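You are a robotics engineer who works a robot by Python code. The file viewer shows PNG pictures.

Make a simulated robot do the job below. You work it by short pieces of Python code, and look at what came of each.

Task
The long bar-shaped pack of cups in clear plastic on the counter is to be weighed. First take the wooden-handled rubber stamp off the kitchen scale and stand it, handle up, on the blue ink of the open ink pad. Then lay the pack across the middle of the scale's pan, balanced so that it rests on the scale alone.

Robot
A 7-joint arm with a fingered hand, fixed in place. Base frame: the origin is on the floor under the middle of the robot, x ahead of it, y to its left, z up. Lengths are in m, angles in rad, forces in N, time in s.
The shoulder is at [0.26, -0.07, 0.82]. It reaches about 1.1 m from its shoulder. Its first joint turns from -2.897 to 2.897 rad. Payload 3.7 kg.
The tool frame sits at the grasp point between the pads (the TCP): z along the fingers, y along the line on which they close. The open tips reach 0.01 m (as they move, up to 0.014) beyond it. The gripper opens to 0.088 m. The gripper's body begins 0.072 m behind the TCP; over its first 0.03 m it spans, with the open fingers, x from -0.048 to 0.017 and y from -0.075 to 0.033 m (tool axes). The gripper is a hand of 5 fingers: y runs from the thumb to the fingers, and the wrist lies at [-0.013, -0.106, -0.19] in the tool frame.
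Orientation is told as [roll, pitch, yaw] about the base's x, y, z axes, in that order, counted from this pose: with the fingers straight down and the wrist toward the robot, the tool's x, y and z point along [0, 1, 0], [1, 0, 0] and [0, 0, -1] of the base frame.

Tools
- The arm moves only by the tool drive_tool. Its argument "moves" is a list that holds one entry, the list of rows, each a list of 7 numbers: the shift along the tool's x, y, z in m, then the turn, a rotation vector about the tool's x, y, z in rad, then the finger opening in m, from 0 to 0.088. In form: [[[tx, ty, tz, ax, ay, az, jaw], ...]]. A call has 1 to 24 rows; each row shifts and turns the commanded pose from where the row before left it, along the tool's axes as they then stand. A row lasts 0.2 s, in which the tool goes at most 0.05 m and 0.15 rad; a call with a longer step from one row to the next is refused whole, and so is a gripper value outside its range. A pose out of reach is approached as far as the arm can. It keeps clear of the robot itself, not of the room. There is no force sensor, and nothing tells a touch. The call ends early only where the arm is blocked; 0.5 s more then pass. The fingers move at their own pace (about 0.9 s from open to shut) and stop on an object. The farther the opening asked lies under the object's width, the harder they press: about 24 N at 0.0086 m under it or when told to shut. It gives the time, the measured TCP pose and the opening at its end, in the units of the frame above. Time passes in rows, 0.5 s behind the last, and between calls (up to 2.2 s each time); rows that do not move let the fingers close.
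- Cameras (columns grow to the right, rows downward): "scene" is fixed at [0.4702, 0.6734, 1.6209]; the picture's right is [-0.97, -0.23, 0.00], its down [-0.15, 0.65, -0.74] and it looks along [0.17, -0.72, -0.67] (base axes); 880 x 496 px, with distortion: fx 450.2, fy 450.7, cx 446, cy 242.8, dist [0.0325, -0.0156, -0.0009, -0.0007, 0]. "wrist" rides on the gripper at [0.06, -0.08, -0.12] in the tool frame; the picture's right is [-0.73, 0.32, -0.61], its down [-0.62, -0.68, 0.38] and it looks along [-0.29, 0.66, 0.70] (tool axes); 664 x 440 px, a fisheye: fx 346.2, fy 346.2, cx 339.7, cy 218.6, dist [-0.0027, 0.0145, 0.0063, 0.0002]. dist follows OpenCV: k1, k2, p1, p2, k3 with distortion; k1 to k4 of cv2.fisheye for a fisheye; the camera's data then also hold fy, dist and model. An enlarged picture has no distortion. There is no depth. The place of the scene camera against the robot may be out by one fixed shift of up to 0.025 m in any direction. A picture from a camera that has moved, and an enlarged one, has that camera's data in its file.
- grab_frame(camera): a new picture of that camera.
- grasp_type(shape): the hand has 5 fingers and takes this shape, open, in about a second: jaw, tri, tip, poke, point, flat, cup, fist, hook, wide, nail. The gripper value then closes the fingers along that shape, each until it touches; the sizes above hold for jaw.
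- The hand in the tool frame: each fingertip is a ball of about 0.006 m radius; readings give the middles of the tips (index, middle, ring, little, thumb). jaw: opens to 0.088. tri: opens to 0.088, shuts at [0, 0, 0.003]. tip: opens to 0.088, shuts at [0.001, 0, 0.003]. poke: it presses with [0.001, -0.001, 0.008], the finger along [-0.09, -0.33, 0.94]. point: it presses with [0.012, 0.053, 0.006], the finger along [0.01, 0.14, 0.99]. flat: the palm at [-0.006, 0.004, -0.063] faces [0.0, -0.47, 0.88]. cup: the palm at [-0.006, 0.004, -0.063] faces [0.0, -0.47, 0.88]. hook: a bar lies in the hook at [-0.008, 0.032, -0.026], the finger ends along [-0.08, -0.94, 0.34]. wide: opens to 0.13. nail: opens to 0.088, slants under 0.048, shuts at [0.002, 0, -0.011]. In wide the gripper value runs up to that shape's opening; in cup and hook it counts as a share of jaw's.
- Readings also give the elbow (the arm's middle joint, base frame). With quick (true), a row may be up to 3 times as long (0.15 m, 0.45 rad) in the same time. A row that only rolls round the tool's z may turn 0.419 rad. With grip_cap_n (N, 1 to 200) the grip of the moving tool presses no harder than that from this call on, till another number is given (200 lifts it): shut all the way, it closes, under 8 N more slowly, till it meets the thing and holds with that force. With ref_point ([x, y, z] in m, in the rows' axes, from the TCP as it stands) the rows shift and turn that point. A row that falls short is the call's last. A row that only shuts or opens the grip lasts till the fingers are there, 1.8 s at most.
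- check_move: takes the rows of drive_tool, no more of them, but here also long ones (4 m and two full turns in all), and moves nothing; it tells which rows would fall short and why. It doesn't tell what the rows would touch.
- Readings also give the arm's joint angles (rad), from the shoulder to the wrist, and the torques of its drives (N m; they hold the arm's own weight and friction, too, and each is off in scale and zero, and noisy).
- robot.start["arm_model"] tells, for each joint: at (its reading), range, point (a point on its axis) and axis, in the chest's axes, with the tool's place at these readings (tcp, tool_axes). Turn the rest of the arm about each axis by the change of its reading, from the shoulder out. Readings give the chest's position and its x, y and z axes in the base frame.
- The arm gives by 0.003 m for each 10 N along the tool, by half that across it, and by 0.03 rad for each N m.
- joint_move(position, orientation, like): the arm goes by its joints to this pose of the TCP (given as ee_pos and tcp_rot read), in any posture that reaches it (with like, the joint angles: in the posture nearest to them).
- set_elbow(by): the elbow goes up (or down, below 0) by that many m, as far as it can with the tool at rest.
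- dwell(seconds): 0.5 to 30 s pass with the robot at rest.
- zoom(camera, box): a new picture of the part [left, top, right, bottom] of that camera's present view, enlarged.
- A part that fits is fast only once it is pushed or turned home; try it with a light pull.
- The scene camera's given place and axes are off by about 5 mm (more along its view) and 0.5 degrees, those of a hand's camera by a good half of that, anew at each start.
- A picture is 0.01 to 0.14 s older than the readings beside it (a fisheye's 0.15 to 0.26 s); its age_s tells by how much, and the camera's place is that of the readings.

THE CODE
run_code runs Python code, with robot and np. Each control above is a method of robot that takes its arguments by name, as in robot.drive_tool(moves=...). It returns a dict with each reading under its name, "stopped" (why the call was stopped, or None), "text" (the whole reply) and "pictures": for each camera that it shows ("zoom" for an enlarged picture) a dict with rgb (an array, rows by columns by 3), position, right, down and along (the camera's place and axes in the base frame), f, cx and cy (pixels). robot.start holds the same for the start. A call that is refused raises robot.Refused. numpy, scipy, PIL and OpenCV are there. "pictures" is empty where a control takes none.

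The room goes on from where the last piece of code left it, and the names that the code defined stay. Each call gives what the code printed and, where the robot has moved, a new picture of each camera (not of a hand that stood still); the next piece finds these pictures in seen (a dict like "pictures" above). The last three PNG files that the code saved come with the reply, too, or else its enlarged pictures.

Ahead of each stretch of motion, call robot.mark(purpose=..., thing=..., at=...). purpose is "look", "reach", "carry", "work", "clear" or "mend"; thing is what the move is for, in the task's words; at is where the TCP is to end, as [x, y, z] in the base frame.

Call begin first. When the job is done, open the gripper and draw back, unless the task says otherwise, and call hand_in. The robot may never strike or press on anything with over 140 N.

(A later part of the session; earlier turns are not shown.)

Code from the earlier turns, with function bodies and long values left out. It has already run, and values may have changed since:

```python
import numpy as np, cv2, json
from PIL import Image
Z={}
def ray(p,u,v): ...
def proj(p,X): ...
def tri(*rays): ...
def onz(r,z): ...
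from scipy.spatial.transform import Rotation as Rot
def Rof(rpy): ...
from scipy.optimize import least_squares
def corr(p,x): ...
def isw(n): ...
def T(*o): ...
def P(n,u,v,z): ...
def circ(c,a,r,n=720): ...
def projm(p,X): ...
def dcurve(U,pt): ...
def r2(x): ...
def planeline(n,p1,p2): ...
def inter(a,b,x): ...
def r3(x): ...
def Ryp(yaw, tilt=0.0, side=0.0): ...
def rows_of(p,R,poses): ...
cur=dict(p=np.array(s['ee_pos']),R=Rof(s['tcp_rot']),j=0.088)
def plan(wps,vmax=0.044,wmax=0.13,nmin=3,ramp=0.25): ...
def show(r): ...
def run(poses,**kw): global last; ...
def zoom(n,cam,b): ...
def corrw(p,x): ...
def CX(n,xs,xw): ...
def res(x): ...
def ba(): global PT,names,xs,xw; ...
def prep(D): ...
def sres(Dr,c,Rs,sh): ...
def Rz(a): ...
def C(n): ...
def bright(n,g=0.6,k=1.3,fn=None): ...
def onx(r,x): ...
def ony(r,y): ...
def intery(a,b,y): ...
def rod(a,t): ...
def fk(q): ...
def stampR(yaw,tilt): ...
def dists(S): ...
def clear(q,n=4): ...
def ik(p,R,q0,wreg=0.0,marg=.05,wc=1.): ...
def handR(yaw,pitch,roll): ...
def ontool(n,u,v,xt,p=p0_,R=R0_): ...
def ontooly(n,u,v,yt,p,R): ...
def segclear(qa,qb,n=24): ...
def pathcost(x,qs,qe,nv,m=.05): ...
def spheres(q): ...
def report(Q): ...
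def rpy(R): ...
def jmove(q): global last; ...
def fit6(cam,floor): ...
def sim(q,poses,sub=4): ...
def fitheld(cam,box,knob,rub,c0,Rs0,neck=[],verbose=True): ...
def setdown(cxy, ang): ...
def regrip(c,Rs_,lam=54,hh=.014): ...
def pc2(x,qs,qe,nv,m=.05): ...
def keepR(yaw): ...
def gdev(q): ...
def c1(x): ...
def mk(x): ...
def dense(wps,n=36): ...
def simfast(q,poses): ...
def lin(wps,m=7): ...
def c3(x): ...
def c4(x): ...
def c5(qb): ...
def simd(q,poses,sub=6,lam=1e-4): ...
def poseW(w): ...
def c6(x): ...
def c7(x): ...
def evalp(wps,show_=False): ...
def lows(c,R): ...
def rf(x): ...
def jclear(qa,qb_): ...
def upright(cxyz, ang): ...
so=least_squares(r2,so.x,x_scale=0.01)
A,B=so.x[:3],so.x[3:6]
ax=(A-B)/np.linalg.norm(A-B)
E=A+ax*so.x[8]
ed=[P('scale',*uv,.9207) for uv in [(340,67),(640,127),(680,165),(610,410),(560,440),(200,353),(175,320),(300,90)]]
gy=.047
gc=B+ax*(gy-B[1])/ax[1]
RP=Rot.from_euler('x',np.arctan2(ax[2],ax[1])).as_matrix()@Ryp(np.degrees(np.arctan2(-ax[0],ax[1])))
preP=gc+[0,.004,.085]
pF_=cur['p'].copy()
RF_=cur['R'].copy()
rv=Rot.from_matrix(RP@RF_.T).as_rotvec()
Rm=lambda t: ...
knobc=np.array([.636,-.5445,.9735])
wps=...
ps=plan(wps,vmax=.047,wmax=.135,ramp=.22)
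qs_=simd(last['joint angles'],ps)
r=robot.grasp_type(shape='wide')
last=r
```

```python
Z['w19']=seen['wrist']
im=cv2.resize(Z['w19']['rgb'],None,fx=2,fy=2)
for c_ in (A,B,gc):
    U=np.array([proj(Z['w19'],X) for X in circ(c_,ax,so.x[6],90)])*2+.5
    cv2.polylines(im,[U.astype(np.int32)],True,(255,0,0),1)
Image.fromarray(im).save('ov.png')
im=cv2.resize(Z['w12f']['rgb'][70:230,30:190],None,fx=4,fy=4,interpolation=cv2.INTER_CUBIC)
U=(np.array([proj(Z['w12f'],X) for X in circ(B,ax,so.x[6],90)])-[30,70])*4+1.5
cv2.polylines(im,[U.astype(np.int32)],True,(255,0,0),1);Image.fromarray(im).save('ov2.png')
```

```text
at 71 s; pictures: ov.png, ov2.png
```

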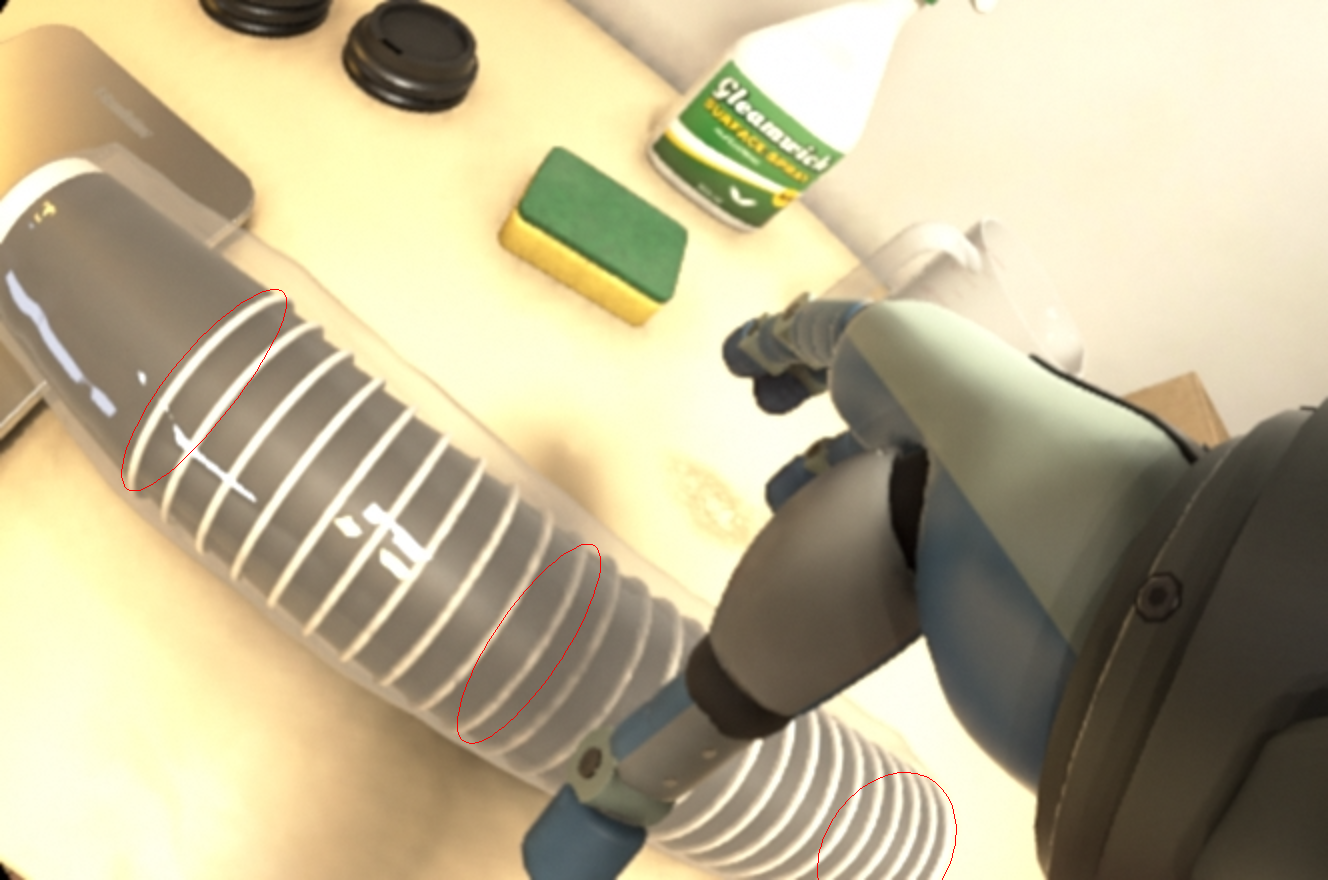

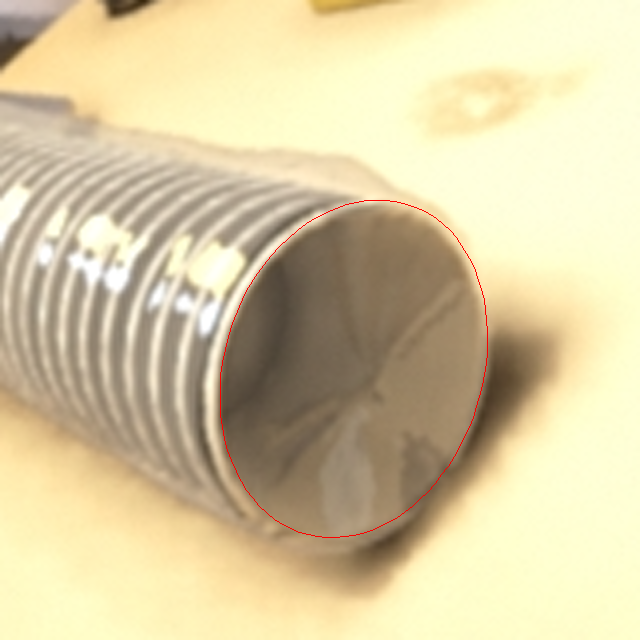

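```python
gP=gc+ax*.005+[.0005,0,-.002]
robot.mark(purpose='reach',thing='pack of cups in clear plastic',at=list(map(float,gP)))
ps=plan([(gP,RP,.112)],vmax=.026)
ps=[(p,R,j) for (p,R,_),j in zip(ps,[.13,.13,.124,.117,.112,.112,.112])]
ps+=[(gP,RP,.112),(gP,RP,0.)]
r=run(ps,grip_cap_n=18)
zoom('s20','scene',[345,200,455,300])
zoom('w20','wrist',[170,130,450,410])
```

```text
stopped None
time 73.8
ee_pos [0.723, 0.0534, 0.9461]
tcp_rot [0.037, 0.002, -0.001]
finger_gap 0.0873
fingertips [[0.0055, 0.0504, 0.002], [-0.0089, 0.039, 0.0028], [-0.023, 0.0376, -0.0006], [-0.0366, 0.0477, -0.0164], [-0.0004, -0.0554, -0.0009]]
joint angles [0.721, -0.211, 0.873, 2.169, 0.164, 0.469, 0.086]
joint torques [-0.55, -2.77, -1.59, -10.26, 0.1, -0.56, -0.09]
elbow [0.2275, 0.0005, 1.2831]
rows 7 err [0.0011 0.0014 0.0005] [ 0.0037  0.0021 -0.0028]
s20 {'f': 2241.8, 'cx': 668.3, 'cy': 212.6}
w20 {'f': 684.3, 'cx': 411.0, 'cy': 197.7}
at 74 s; pictures: scene, wrist, 133_zoom.png, 134_zoom.png
```

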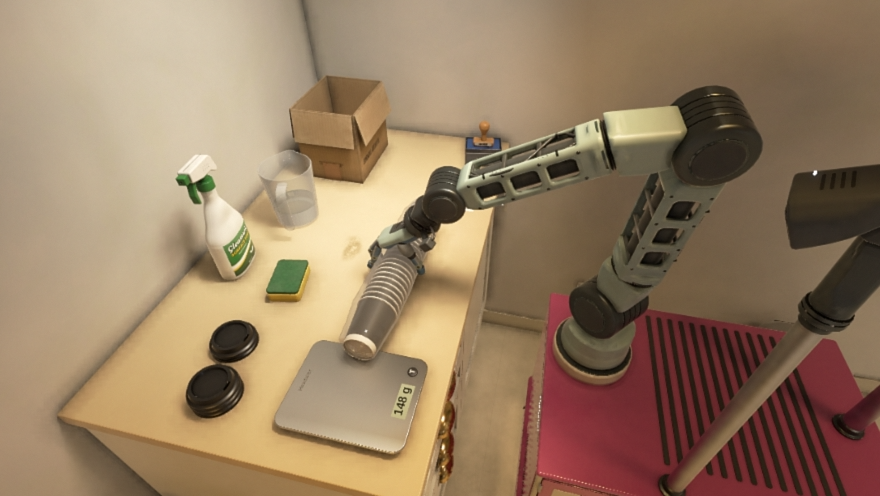

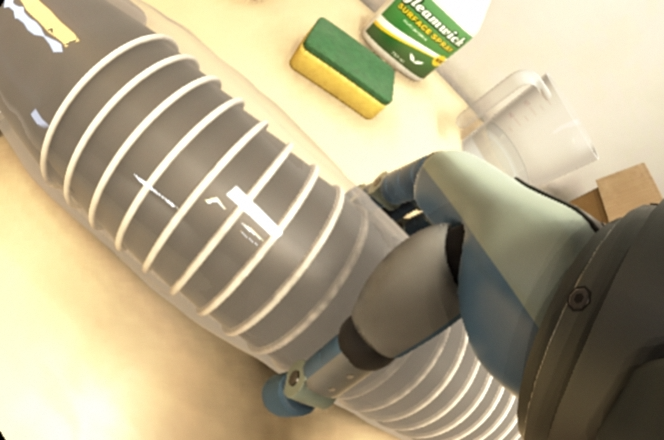

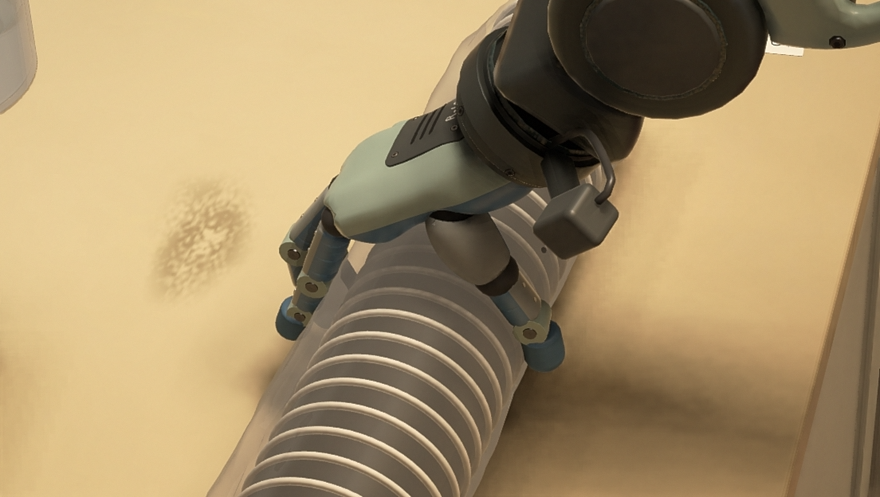

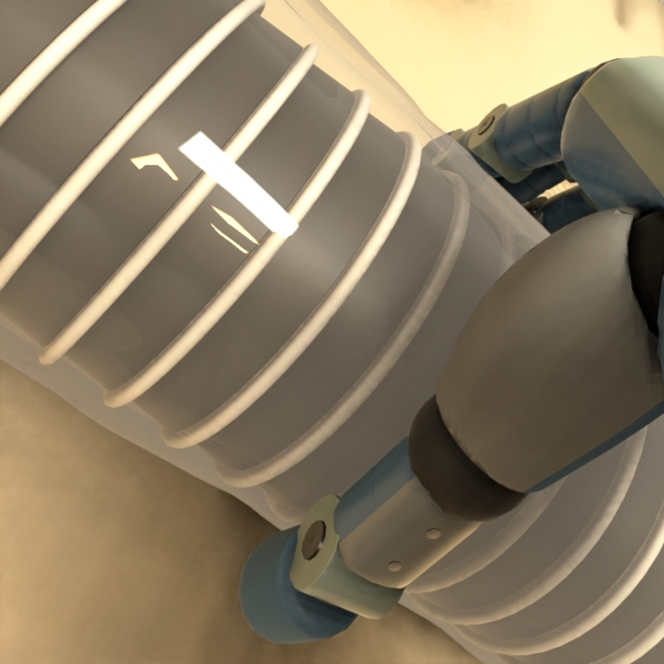

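```python
robot.mark(purpose='carry',thing='pack of cups in clear plastic',at=[.715,.322,.962])
RL=Ryp(0.1)
ps=plan([(gP+[0,.0,.018],RP,0.),(gP+[-.001,.012,.038],RL,0.)],vmax=.013)
r=run(ps)
zoom('s21','scene',[310,170,480,380])
zoom('s21e','scene',[325,280,415,370])
```

```text
stopped None
time 75.1
ee_pos [0.7198, 0.0631, 0.9853]
tcp_rot [0.004, -0.004, 0.0]
finger_gap 0.0751
fingertips [[0.0052, 0.0438, 0.0031], [-0.0086, 0.0376, 0.0045], [-0.023, 0.0376, -0.0006], [-0.0365, 0.0483, -0.0153], [0.0012, -0.0505, 0.0008]]
joint angles [0.717, -0.258, 0.873, 2.094, 0.145, 0.574, 0.108]
joint torques [0.34, -1.68, -2.06, -12.78, 0.0, -0.93, 0.01]
elbow [0.2116, 0.0132, 1.2774]
rows 4 err [-0.0011 -0.0009  0.0017] [ 0.004  -0.004  -0.0017]
s21 {'f': 1069.6, 'cx': 560.5, 'cy': 172.5}
s21e {'f': 2495.6, 'cx': 859.7, 'cy': -205.7}
at 75 s; pictures: scene, wrist, 137_zoom.png, 138_zoom.png
```

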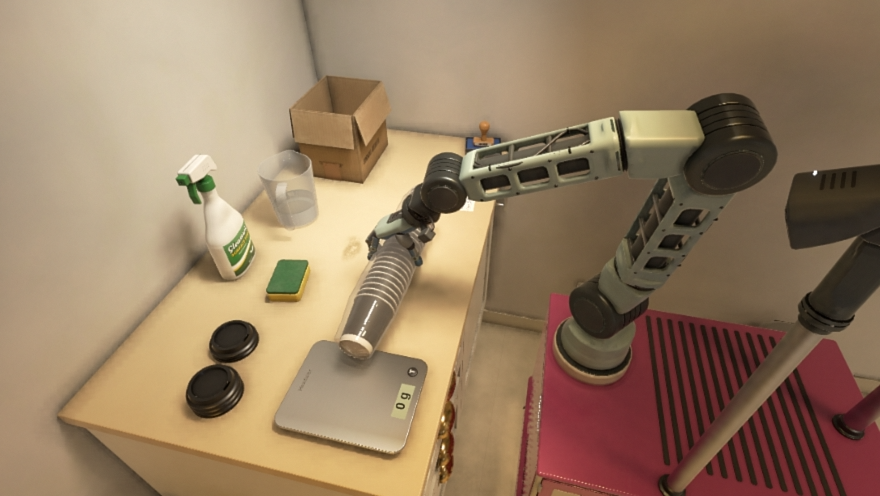

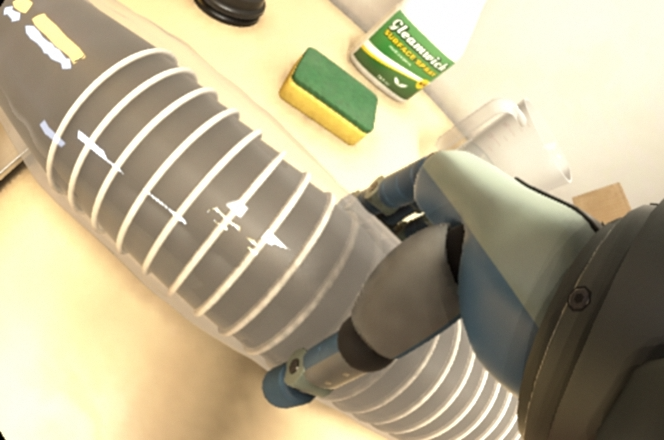

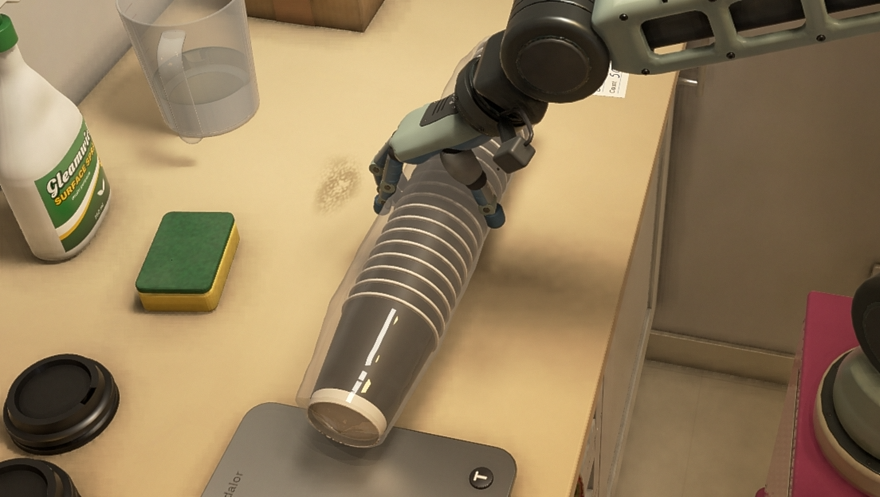

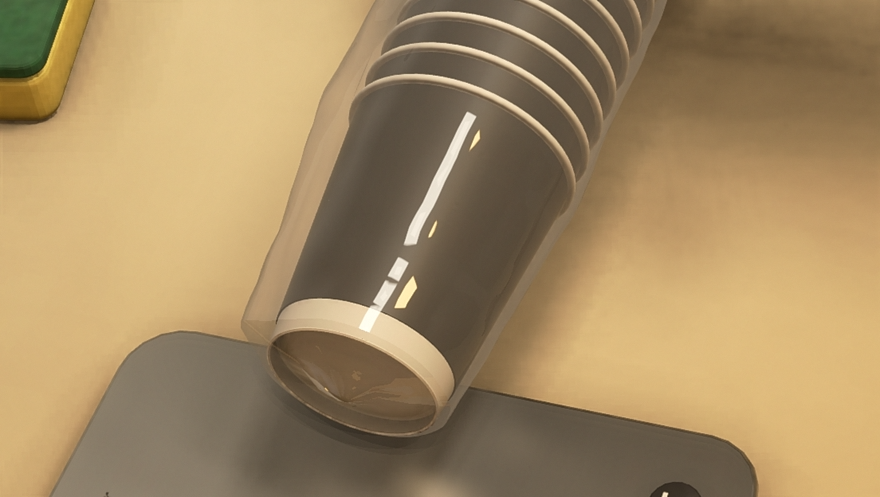

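```python
Z['w21']=seen['wrist']
zoom('w21z','wrist',[30,30,260,300])
```

```text
w21z {'f': 558.9, 'cx': 791.8, 'cy': 479.6}
at 75 s; pictures: 140_zoom.png
```

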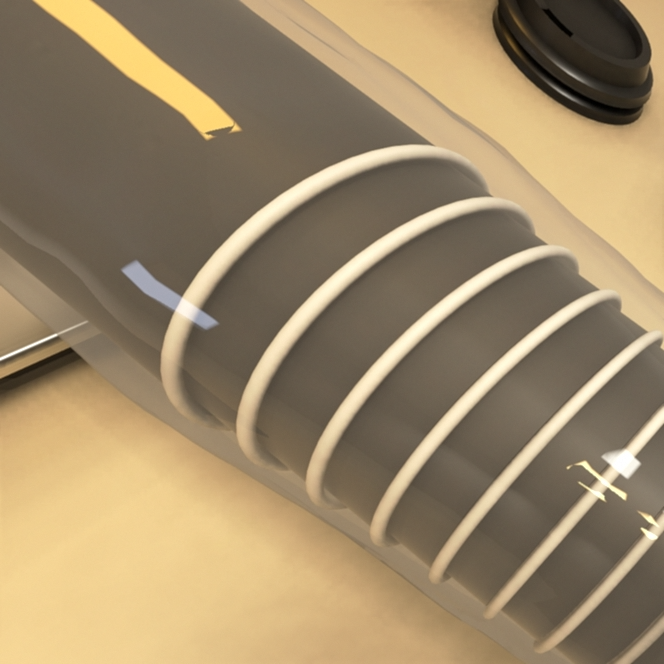

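```python
Lr=np.linalg.norm(A-B);print('rim span',Lr)
rr,rb,lb=so.x[6],so.x[7],so.x[8]
def fitpack(sets,A0,a0,cams):
    def f(x):
        a=a0+[x[3],0,x[4]];a/=np.linalg.norm(a);A_=A0+x[:3];o=[]
        for n,kind,pts in sets:
            X=circ(A_+a*lb,a,rb) if kind=='bot' else circ(B_of(A_,a) if kind=='far' else A_-a*kind*x[5],a,rr)
            U=projm(cams[n],X)
            o+=[dcurve(U,np.array(p))/cams[n]['f']*(700 if n[0]=='s' else 220) for p in pts]
        return np.r_[o,(x[5]-.0135)*500]
    s_=least_squares(f,[0,0,0,0,0,.0135],x_scale=[.01]*3+[.03]*2+[.002]);x=s_.x
    a=a0+[x[3],0,x[4]];a/=np.linalg.norm(a);print('rms',np.sqrt(np.mean(s_.fun**2)),'pitch',x[5]);return A0+x[:3],a
def B_of(A_,a): return A_-a*Lr
sets=[('s21e',0,[(351,115),(370,88),(415,77),(470,87),(520,113),(555,150),(573,190),(563,215)]),
('s21e',3,[(405,10),(430,-2)][:1]),('s21e',2,[(385,45),(410,22),(450,15),(510,29),(560,60),(590,100),(599,135)]),
('s21e','bot',[(267,355),(280,333),(315,327),(370,340),(415,373),(440,410),(425,432),(390,433),(330,415),(285,385)]),
('w21z',0,[(172,375),(185,310),(235,245),(310,190),(400,154),(455,160),(485,188),(195,412)]),
('w21z',2,[(316,485),(340,420),(400,350),(470,290),(540,253),(570,260)]),
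('w21z',4,[(437,575),(470,515),(530,445),(600,378),(650,341)])]
cams={'s21e':C('s21e'),'w21z':Z['w21z']}
A21,a21=fitpack(sets,A+[-.005,.012,.025],np.array([0,1.,-.03]),cams)
pT=np.array(last['ee_pos']);print(A21,a21,np.degrees(np.arcsin(a21[2])),'end',A21+a21*lb,'far',B_of(A21,a21),'at tcp',A21+a21*(pT[1]-A21[1])/a21[1],pT)
```

```text
rim span 0.32577738317081834
rms 0.7721939790322808 pitch 0.013450500067572731
[0.7203 0.1845 0.9718] [ 0.0331  0.9991 -0.0271] -1.5538629959544041 end [0.7232 0.2739 0.9694] far [ 0.7095 -0.141   0.9807] at tcp [0.7163 0.0631 0.9751] [0.7198 0.0631 0.9853]
at 75 s; pictures: none, as the robot has not moved
```

```python
r=robot.dwell(seconds=.5);last=r;show(r)
zoom('w22z','wrist',[30,30,260,300])
def diffim(a,b):
    a=cv2.cvtColor(Z[a]['rgb'],cv2.COLOR_RGB2GRAY);b=cv2.cvtColor(Z[b]['rgb'],cv2.COLOR_RGB2GRAY)
    a=np.clip(a*(120/a.mean()),0,255).astype(np.uint8);b=np.clip(b*(120/b.mean()),0,255).astype(np.uint8)
    Image.fromarray(np.dstack([a,b,b])).save('diff.png')
diffim('w21z','w22z')
```

```text
stopped None
time 75.6
ee_pos [0.7199, 0.0635, 0.9831]
tcp_rot [0.006, -0.004, 0.0]
finger_gap 0.0751
fingertips [[0.0052, 0.0438, 0.0031], [-0.0086, 0.0376, 0.0045], [-0.023, 0.0376, -0.0006], [-0.0365, 0.0483, -0.0153], [0.0012, -0.0505, 0.0008]]
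joint angles [0.719, -0.257, 0.873, 2.094, 0.143, 0.572, 0.11]
joint torques [-0.3, -2.16, -2.61, -12.27, 0.03, -0.86, -0.03]
elbow [0.2111, 0.017, 1.2806]
w22z {'f': 558.9, 'cx': 791.8, 'cy': 479.6}
at 76 s; pictures: scene, wrist, diff.png
```

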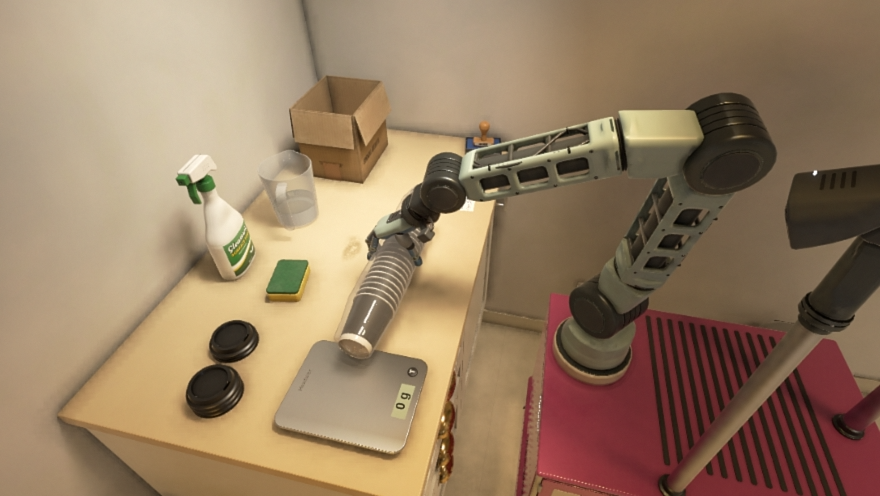

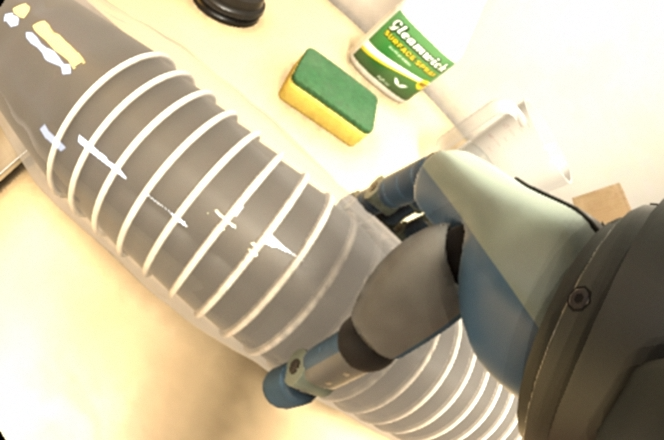

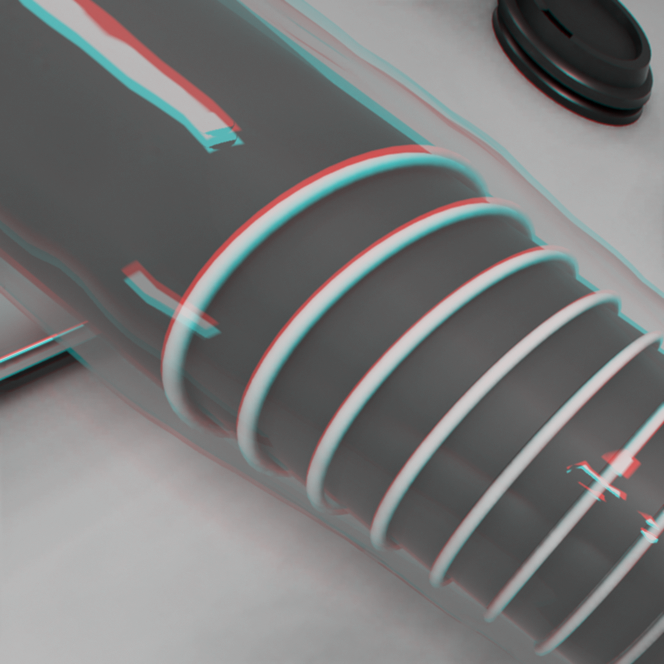

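```python
Rc=Rot.from_euler('x',3.0,degrees=True).as_matrix()@Ryp(2.0)
pE=np.array([.713,.3175,.9725])
robot.mark(purpose='carry',thing='pack of cups in clear plastic',at=[.713,.3175,.969])
ps=plan([(np.array([.7195,.11,.996]),Rot.from_euler('x',2.5,degrees=True).as_matrix()@Ryp(.7),0.),(np.array([.714,.28,.992]),Rc,0.),(pE,Rc,0.)],vmax=.036,ramp=.33)
qs_=simd(last['joint angles'],ps);print(len(ps),qs_[-1],fk(qs_[-1])[2][3])
r=run(ps)
zoom('s23','scene',[260,240,460,496])
zoom('w23z','wrist',[30,30,260,300])
```

```text
10 [ 1.2345 -0.4074  1.7322  1.8253  0.1489  0.6616  0.5269] [0.2365 0.1241 1.2456]
stopped None
time 78.1
ee_pos [0.7136, 0.3171, 0.9717]
tcp_rot [0.057, -0.006, 0.033]
finger_gap 0.074
fingertips [[0.0041, 0.043, 0.0045], [-0.0086, 0.0376, 0.0045], [-0.023, 0.0376, -0.0006], [-0.0365, 0.0483, -0.0153], [0.0002, -0.0509, 0.0007]]
joint angles [1.225, -0.415, 1.714, 1.827, 0.169, 0.658, 0.513]
joint torques [-0.57, 14.27, -5.6, -11.42, -0.25, -0.84, -0.05]
elbow [0.232, 0.1262, 1.2416]
rows 10 err [ 0.0006 -0.0004 -0.0008] [ 0.0048 -0.004  -0.0018]
s23 {'f': 881.8, 'cx': 607.2, 'cy': 5.4}
w23z {'f': 558.9, 'cx': 791.8, 'cy': 479.6}
at 78 s; pictures: scene, wrist, 145_zoom.png, 146_zoom.png
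```

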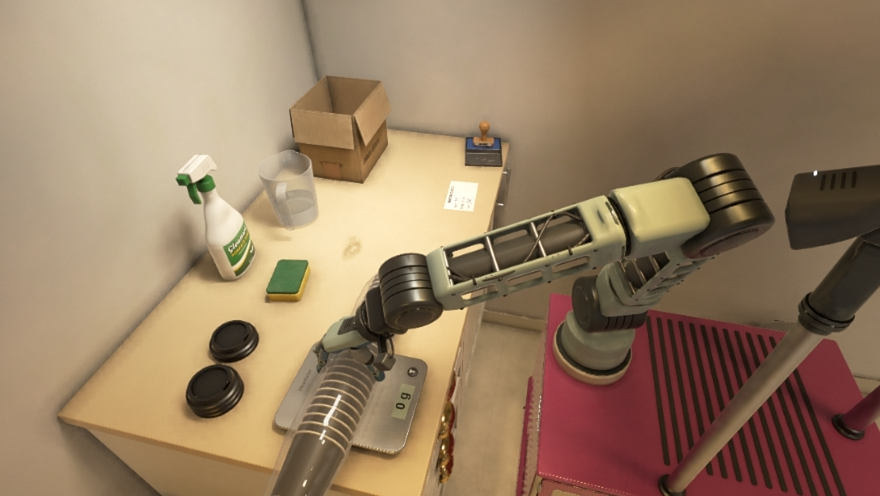

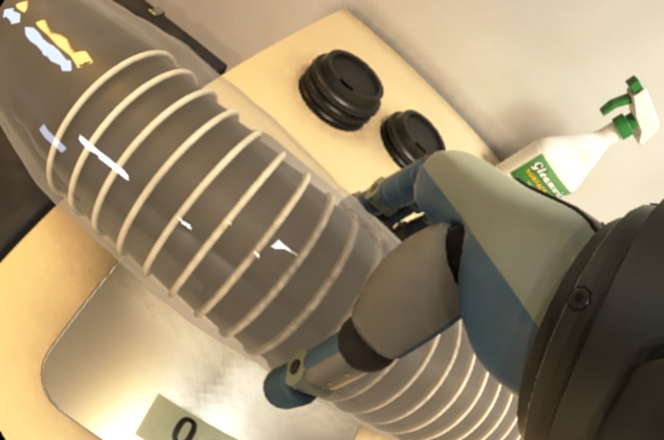

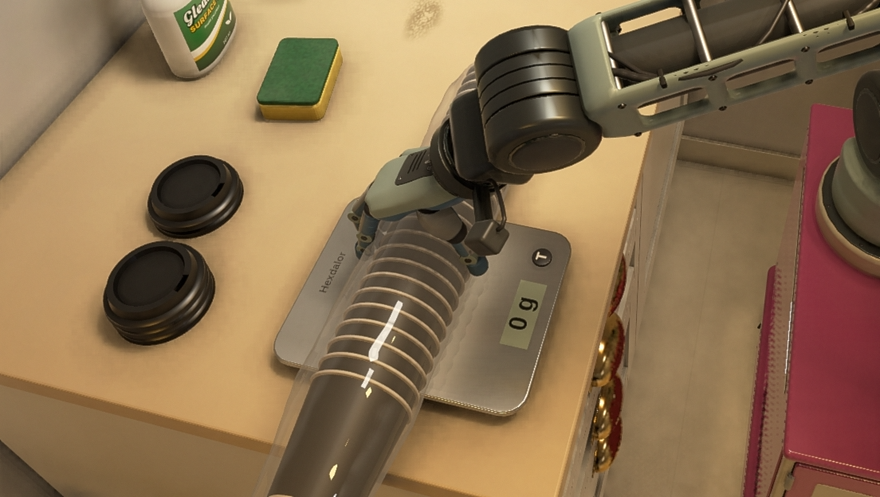

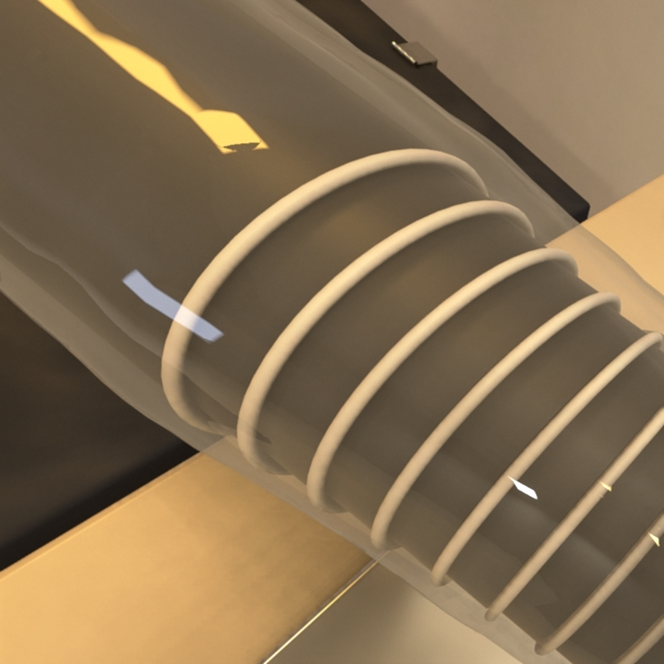

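```python
zoom('s23e','scene',[265,375,385,496])
pT=np.array(last['ee_pos']);RT3=Rof(last['tcp_rot'])
```

```text
s23e {'f': 1870.5, 'cx': 938.5, 'cy': -545.4}
at 78 s; pictures: 148_zoom.png
```

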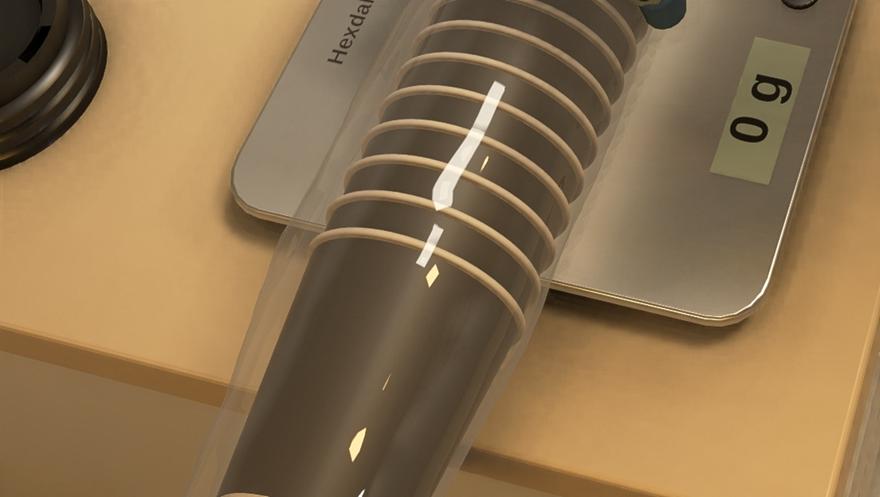

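```python
sets=[('s23e',0,[(312,245),(330,233),(370,233),(420,246),(470,272),(505,301),(522,328)]),
('s23e',2,[(346,178),(362,163),(400,159),(450,172),(500,199),(535,226),(553,255)]),
('s23e',6,[(416,38),(435,25),(470,24),(520,37),(565,63),(595,90),(607,112)]),
('w23z',0,[(172,380),(187,314),(238,248),(312,194),(400,158),(455,163),(483,190),(197,417)]),
('w23z',2,[(317,488),(341,423),(401,353),(471,293),(540,256),(570,263)]),
('w23z',4,[(438,578),(471,517),(531,447),(601,380),(650,343)])]
cams={'s23e':C('s23e'),'w23z':Z['w23z']}
A23,a23=fitpack(sets,np.array([.709,.438,.967]),np.array([0,1.,.02]),cams)
mid=A23-a23*(Lr-lb)/2;panc=np.array([.7092,.3204,.9207])
print(A23,a23,np.degrees(np.arcsin(a23[2])),'mid',mid,'gap',mid[2]-.040-panc[2])
```

```text
rms 0.8591495580477885 pitch 0.013469880370499142
[0.7115 0.4366 0.9659] [0.0192 0.9995 0.0252] 1.4442316845366439 mid [0.7093 0.3186 0.963 ] gap 0.002272344000792903
at 78 s; pictures: none, as the robot has not moved
```

```python
dR=Rot.from_euler('xz',[-1.4,.8],degrees=True).as_matrix()
p0c,R0c=cur['p'].copy(),cur['R'].copy()
pD=mid+dR@(p0c-mid)+[0,.0015,-.0035];RD=dR@R0c
Rh=Rot.from_rotvec(Rot.from_matrix(dR).as_rotvec()*.7).as_matrix()@R0c
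r=run([(p0c+(pD-p0c)*.5,Rh,0.),(pD,RD,0.),(pD,RD,0.)])
zoom('s24','scene',[290,330,440,460])
```

```text
stopped None
time 78.7
ee_pos [0.7138, 0.3192, 0.9704]
tcp_rot [0.032, -0.003, 0.047]
finger_gap 0.0739
fingertips [[0.0034, 0.0419, 0.0042], [-0.0086, 0.0376, 0.0045], [-0.023, 0.0376, -0.0006], [-0.0365, 0.0483, -0.0153], [0.0002, -0.0509, 0.0007]]
joint angles [1.236, -0.424, 1.726, 1.824, 0.162, 0.665, 0.497]
joint torques [-0.08, 14.04, -5.56, -11.82, -0.06, -0.74, 0.01]
elbow [0.233, 0.1313, 1.2406]
rows 3 err [ 0.0008 -0.0001  0.0014] [ 0.0042 -0.0018 -0.0018]
s24 {'f': 1735.0, 'cx': 750.3, 'cy': -334.4}
at 79 s; pictures: scene, wrist, 150_zoom.png
```

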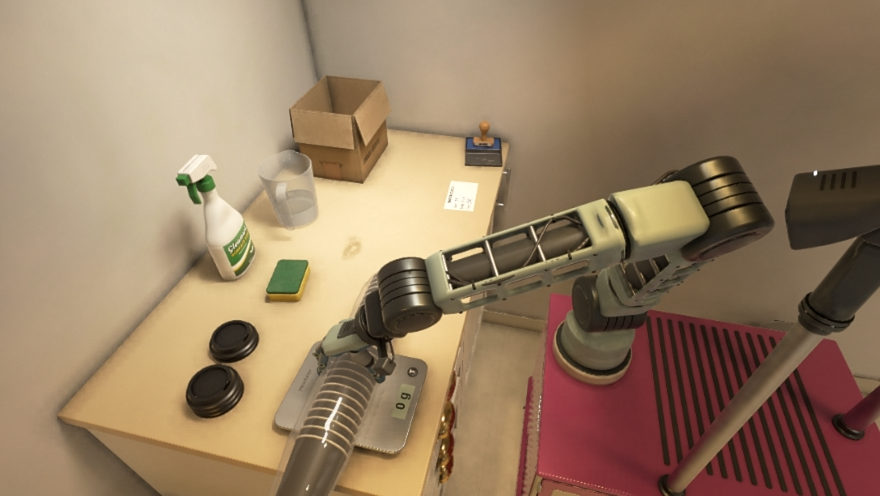

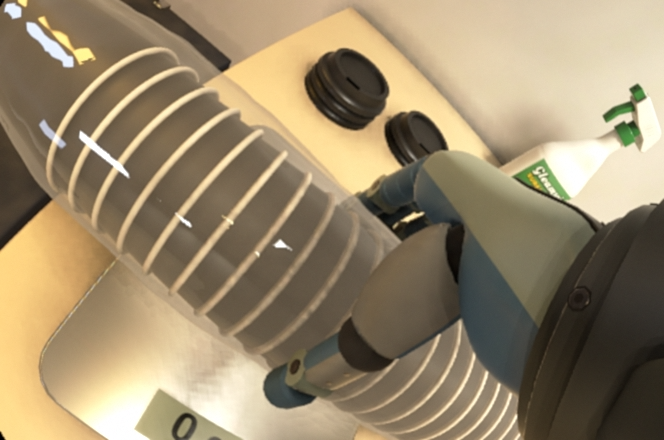

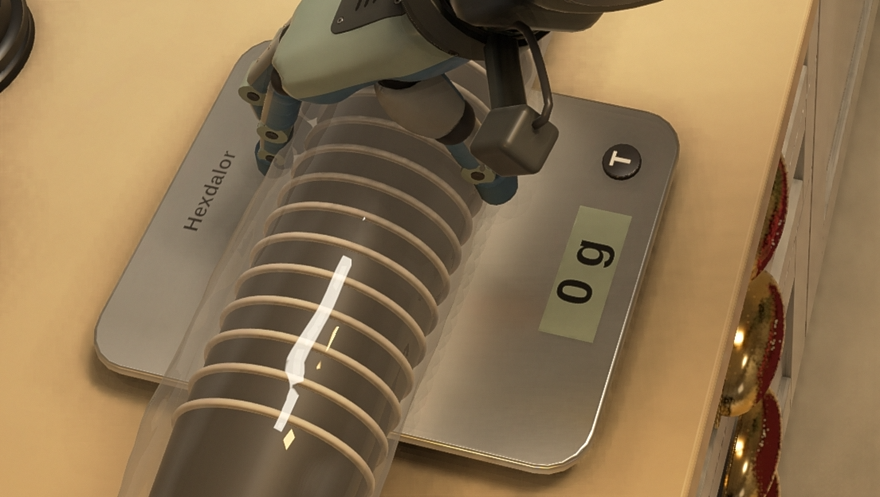

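```python
pD=pD+[0,0,-.0022]
r=run([(pD,RD,0.),(pD,RD,0.),(pD,RD,0.)])
zoom('s25','scene',[290,330,440,460])
```

```text
stopped None
time 79.5
ee_pos [0.7131, 0.3191, 0.966]
tcp_rot [0.034, -0.003, 0.047]
finger_gap 0.075
fingertips [[0.0051, 0.044, 0.0043], [-0.0086, 0.0376, 0.0045], [-0.023, 0.0376, -0.0006], [-0.0365, 0.0483, -0.0153], [0.0002, -0.0509, 0.0007]]
joint angles [1.237, -0.426, 1.728, 1.829, 0.166, 0.658, 0.497]
joint torques [-0.17, 14.27, -5.76, -11.59, -0.16, -0.71, 0.01]
elbow [0.2331, 0.1317, 1.2444]
rows 3 err [ 0.0001 -0.0002 -0.0008] [ 0.0062 -0.0017 -0.0018]
s25 {'f': 1735.0, 'cx': 750.3, 'cy': -334.4}
at 80 s; pictures: scene, wrist, 153_zoom.png
```

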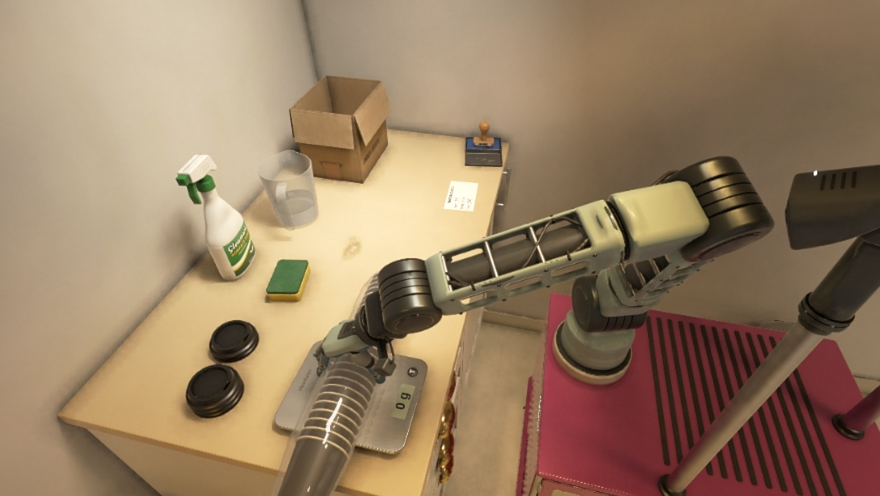

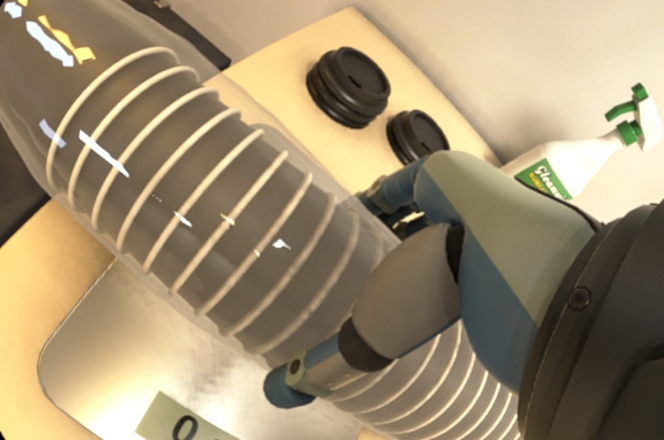

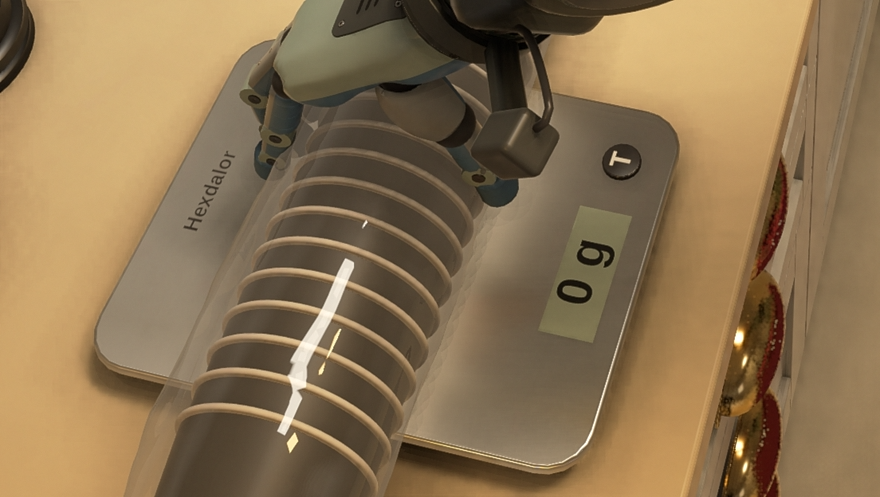

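```python
zoom('s25e','scene',[295,375,385,460])
zoom('w25z','wrist',[30,30,260,300])
zoom('w25d','wrist',[20,230,280,440])
```

```text
s25e {'f': 2658.1, 'cx': 1061.6, 'cy': -775.9}
w25z {'f': 558.9, 'cx': 791.8, 'cy': 479.6}
w25d {'f': 470.9, 'cx': 745.9, 'cy': 65.7}
at 80 s; pictures: 155_zoom.png, 156_zoom.png, 157_zoom.png
```

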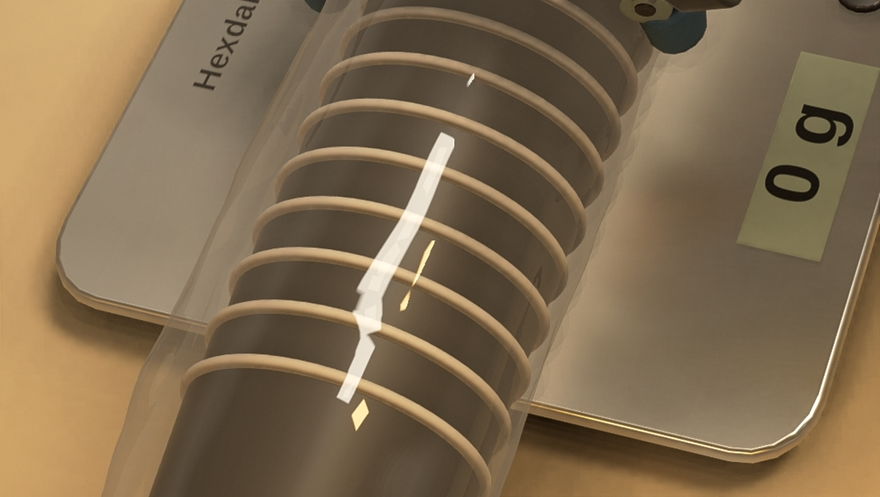

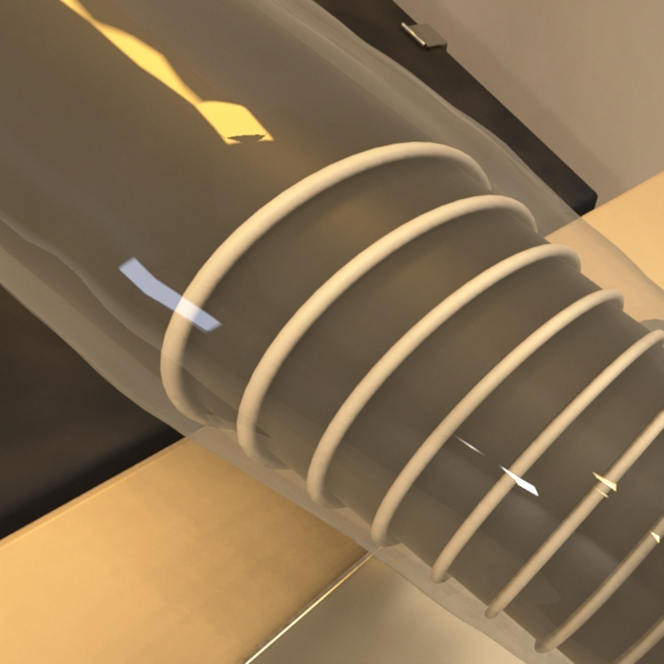

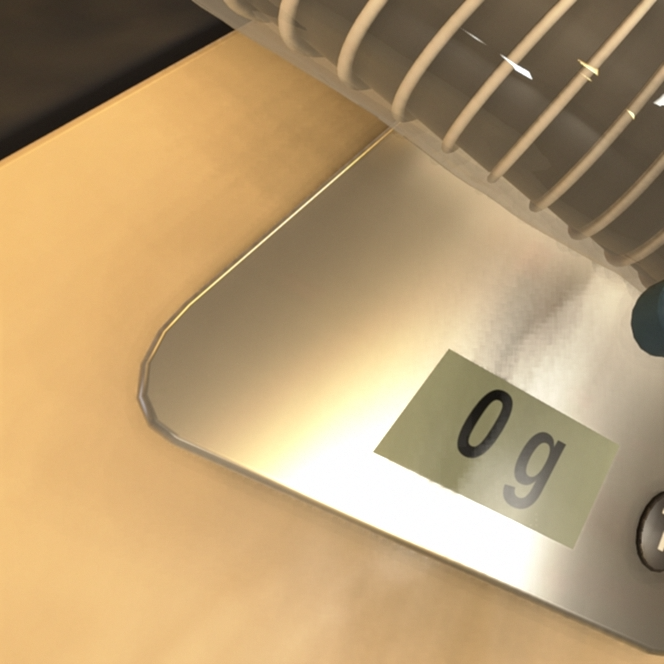

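```python
o2=dict(dTL=(449,348),dTR=(617,442),dBL=(374,452),dBR=(574,549))
base=Z['w25d']
fp=least_squares(lambda x:np.r_[np.concatenate([proj(corr(base,x),PT[k])-uv for k,uv in o2.items()])/1.,x[:3]/.003,x[3:]/.006],np.zeros(6),x_scale=.01);print(fp.x,fp.fun.round(1))
sets=[('s25e',0,[(186,380),(205,364),(250,359),(320,371),(390,400),(450,441),(483,480)]),
('s25e',2,[(234,272),(255,257),(300,253),(370,266),(440,297),(495,335),(523,375)]),
('s25e',6,[(325,78),(345,62),(390,57),(460,70),(525,100),(575,138),(597,170)]),
('w25z',0,[(172,372),(186,306),(237,241),(311,187),(402,151),(457,156),(487,186),(195,410)]),
('w25z',2,[(317,483),(341,417),(401,347),(471,288),(541,251),(572,258)]),
('w25z',4,[(438,574),(471,513),(531,443),(601,376),(651,339)])]
for cw in (Z['w25z'],corr(Z['w25z'],fp.x)):
    A25,a25=fitpack(sets,np.array([.709,.438,.961]),np.array([0,1.,.0]),{'s25e':C('s25e'),'w25z':cw})
    mid=A25-a25*(Lr-lb)/2;print(A25,a25,np.degrees(np.arcsin(a25[2])),'mid',mid,'gap',mid[2]-.040-panc[2])
```

```text
[-0.0008  0.0017  0.0036 -0.0021 -0.0023 -0.0042] [-0.6  0.5  2.   2.4 -0.6 -0.9 -0.5 -1.7 -0.3  0.6  1.2 -0.4 -0.4 -0.7]
rms 0.5767389563097416 pitch 0.013442567474424745
[0.7088 0.4386 0.9592] [0.0035 1.     0.0041] 0.23305326355027736 mid [0.7084 0.3205 0.9587] gap -0.002018409395129539
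rms 0.6490840696748373 pitch 0.013411116411715076
[0.7083 0.4399 0.9626] [0.0024 1.     0.0055] 0.31341218701415674 mid [0.708  0.3218 0.9619] gap 0.0012212324773429595
at 80 s; pictures: none, as the robot has not moved
```

```python
pD=pD+[0,0,-.0026]
r=run([(pD,RD,0.),(pD,RD,0.),(pD,RD,0.)])
zoom('s26','scene',[290,330,440,460])
```

```text
stopped None
time 80.6
ee_pos [0.7129, 0.3192, 0.9641]
tcp_rot [0.034, -0.003, 0.047]
finger_gap 0.0742
fingertips [[0.0052, 0.0422, 0.0038], [-0.0086, 0.0376, 0.0045], [-0.023, 0.0376, -0.0006], [-0.0365, 0.0483, -0.0153], [0.0002, -0.0509, 0.0007]]
joint angles [1.239, -0.426, 1.731, 1.831, 0.168, 0.656, 0.497]
joint torques [0.06, 13.67, -5.13, -12.06, -0.12, -0.68, -0.01]
elbow [0.2334, 0.1323, 1.2435]
rows 3 err [-0.0001 -0.0001 -0.0001] [ 0.0062 -0.0017 -0.0018]
s26 {'f': 1735.0, 'cx': 750.3, 'cy': -334.4}
at 81 s; pictures: scene, wrist, 159_zoom.png
```

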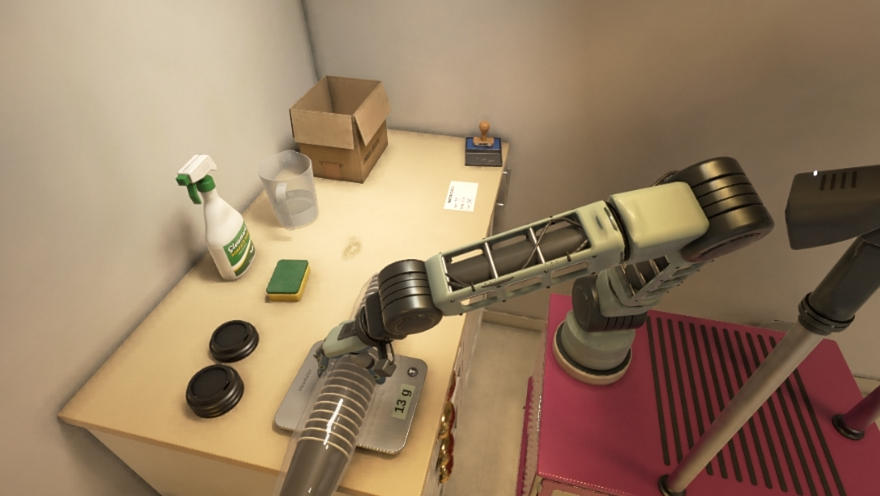

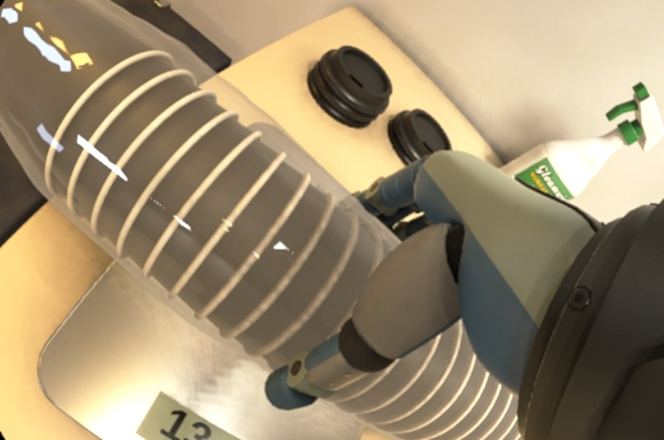

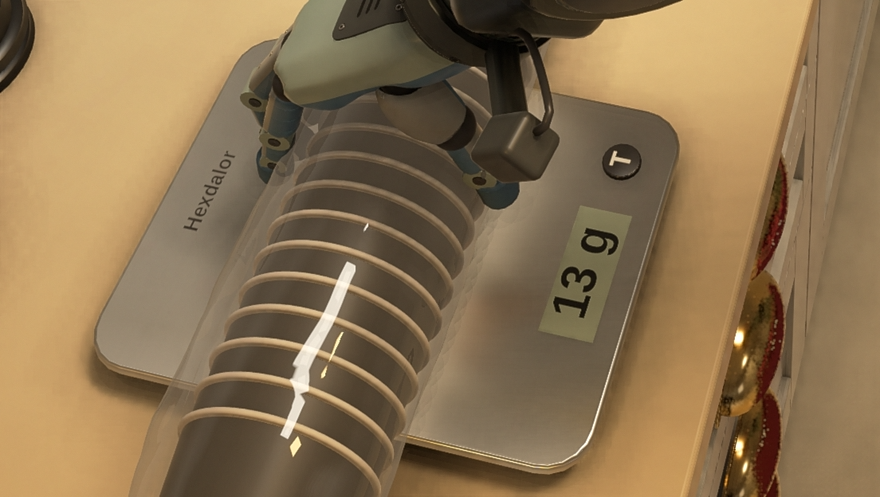

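```python
pD=pD+[0,0,-.0012]
robot.mark(purpose='clear',thing='pack of cups in clear plastic',at=[.69,.30,1.11])
r=run([(pD,RD,0.),(pD,RD,0.),(pD,RD,.112),(pD,RD,.112),(pD,RD,.112),(pD,RD,.112)])
zoom('s27','scene',[290,330,440,460])
```

```text
stopped None
time 83.1
ee_pos [0.7139, 0.3191, 0.9643]
tcp_rot [0.032, -0.003, 0.047]
finger_gap 0.1124
fingertips [[0.0047, 0.0618, -0.005], [-0.0094, 0.062, -0.0033], [-0.0234, 0.0622, -0.008], [-0.0362, 0.0588, -0.025], [0.0, -0.0616, -0.0061]]
joint angles [1.241, -0.428, 1.733, 1.833, 0.169, 0.653, 0.496]
joint torques [-0.3, 13.46, -4.94, -10.05, -0.13, -0.45, -0.01]
elbow [0.2334, 0.1323, 1.2435]
rows 6 err [ 0.0009 -0.0002  0.0013] [ 0.0042 -0.0018 -0.0018]
s27 {'f': 1735.0, 'cx': 750.3, 'cy': -334.4}
at 83 s; pictures: scene, wrist, 162_zoom.png
```

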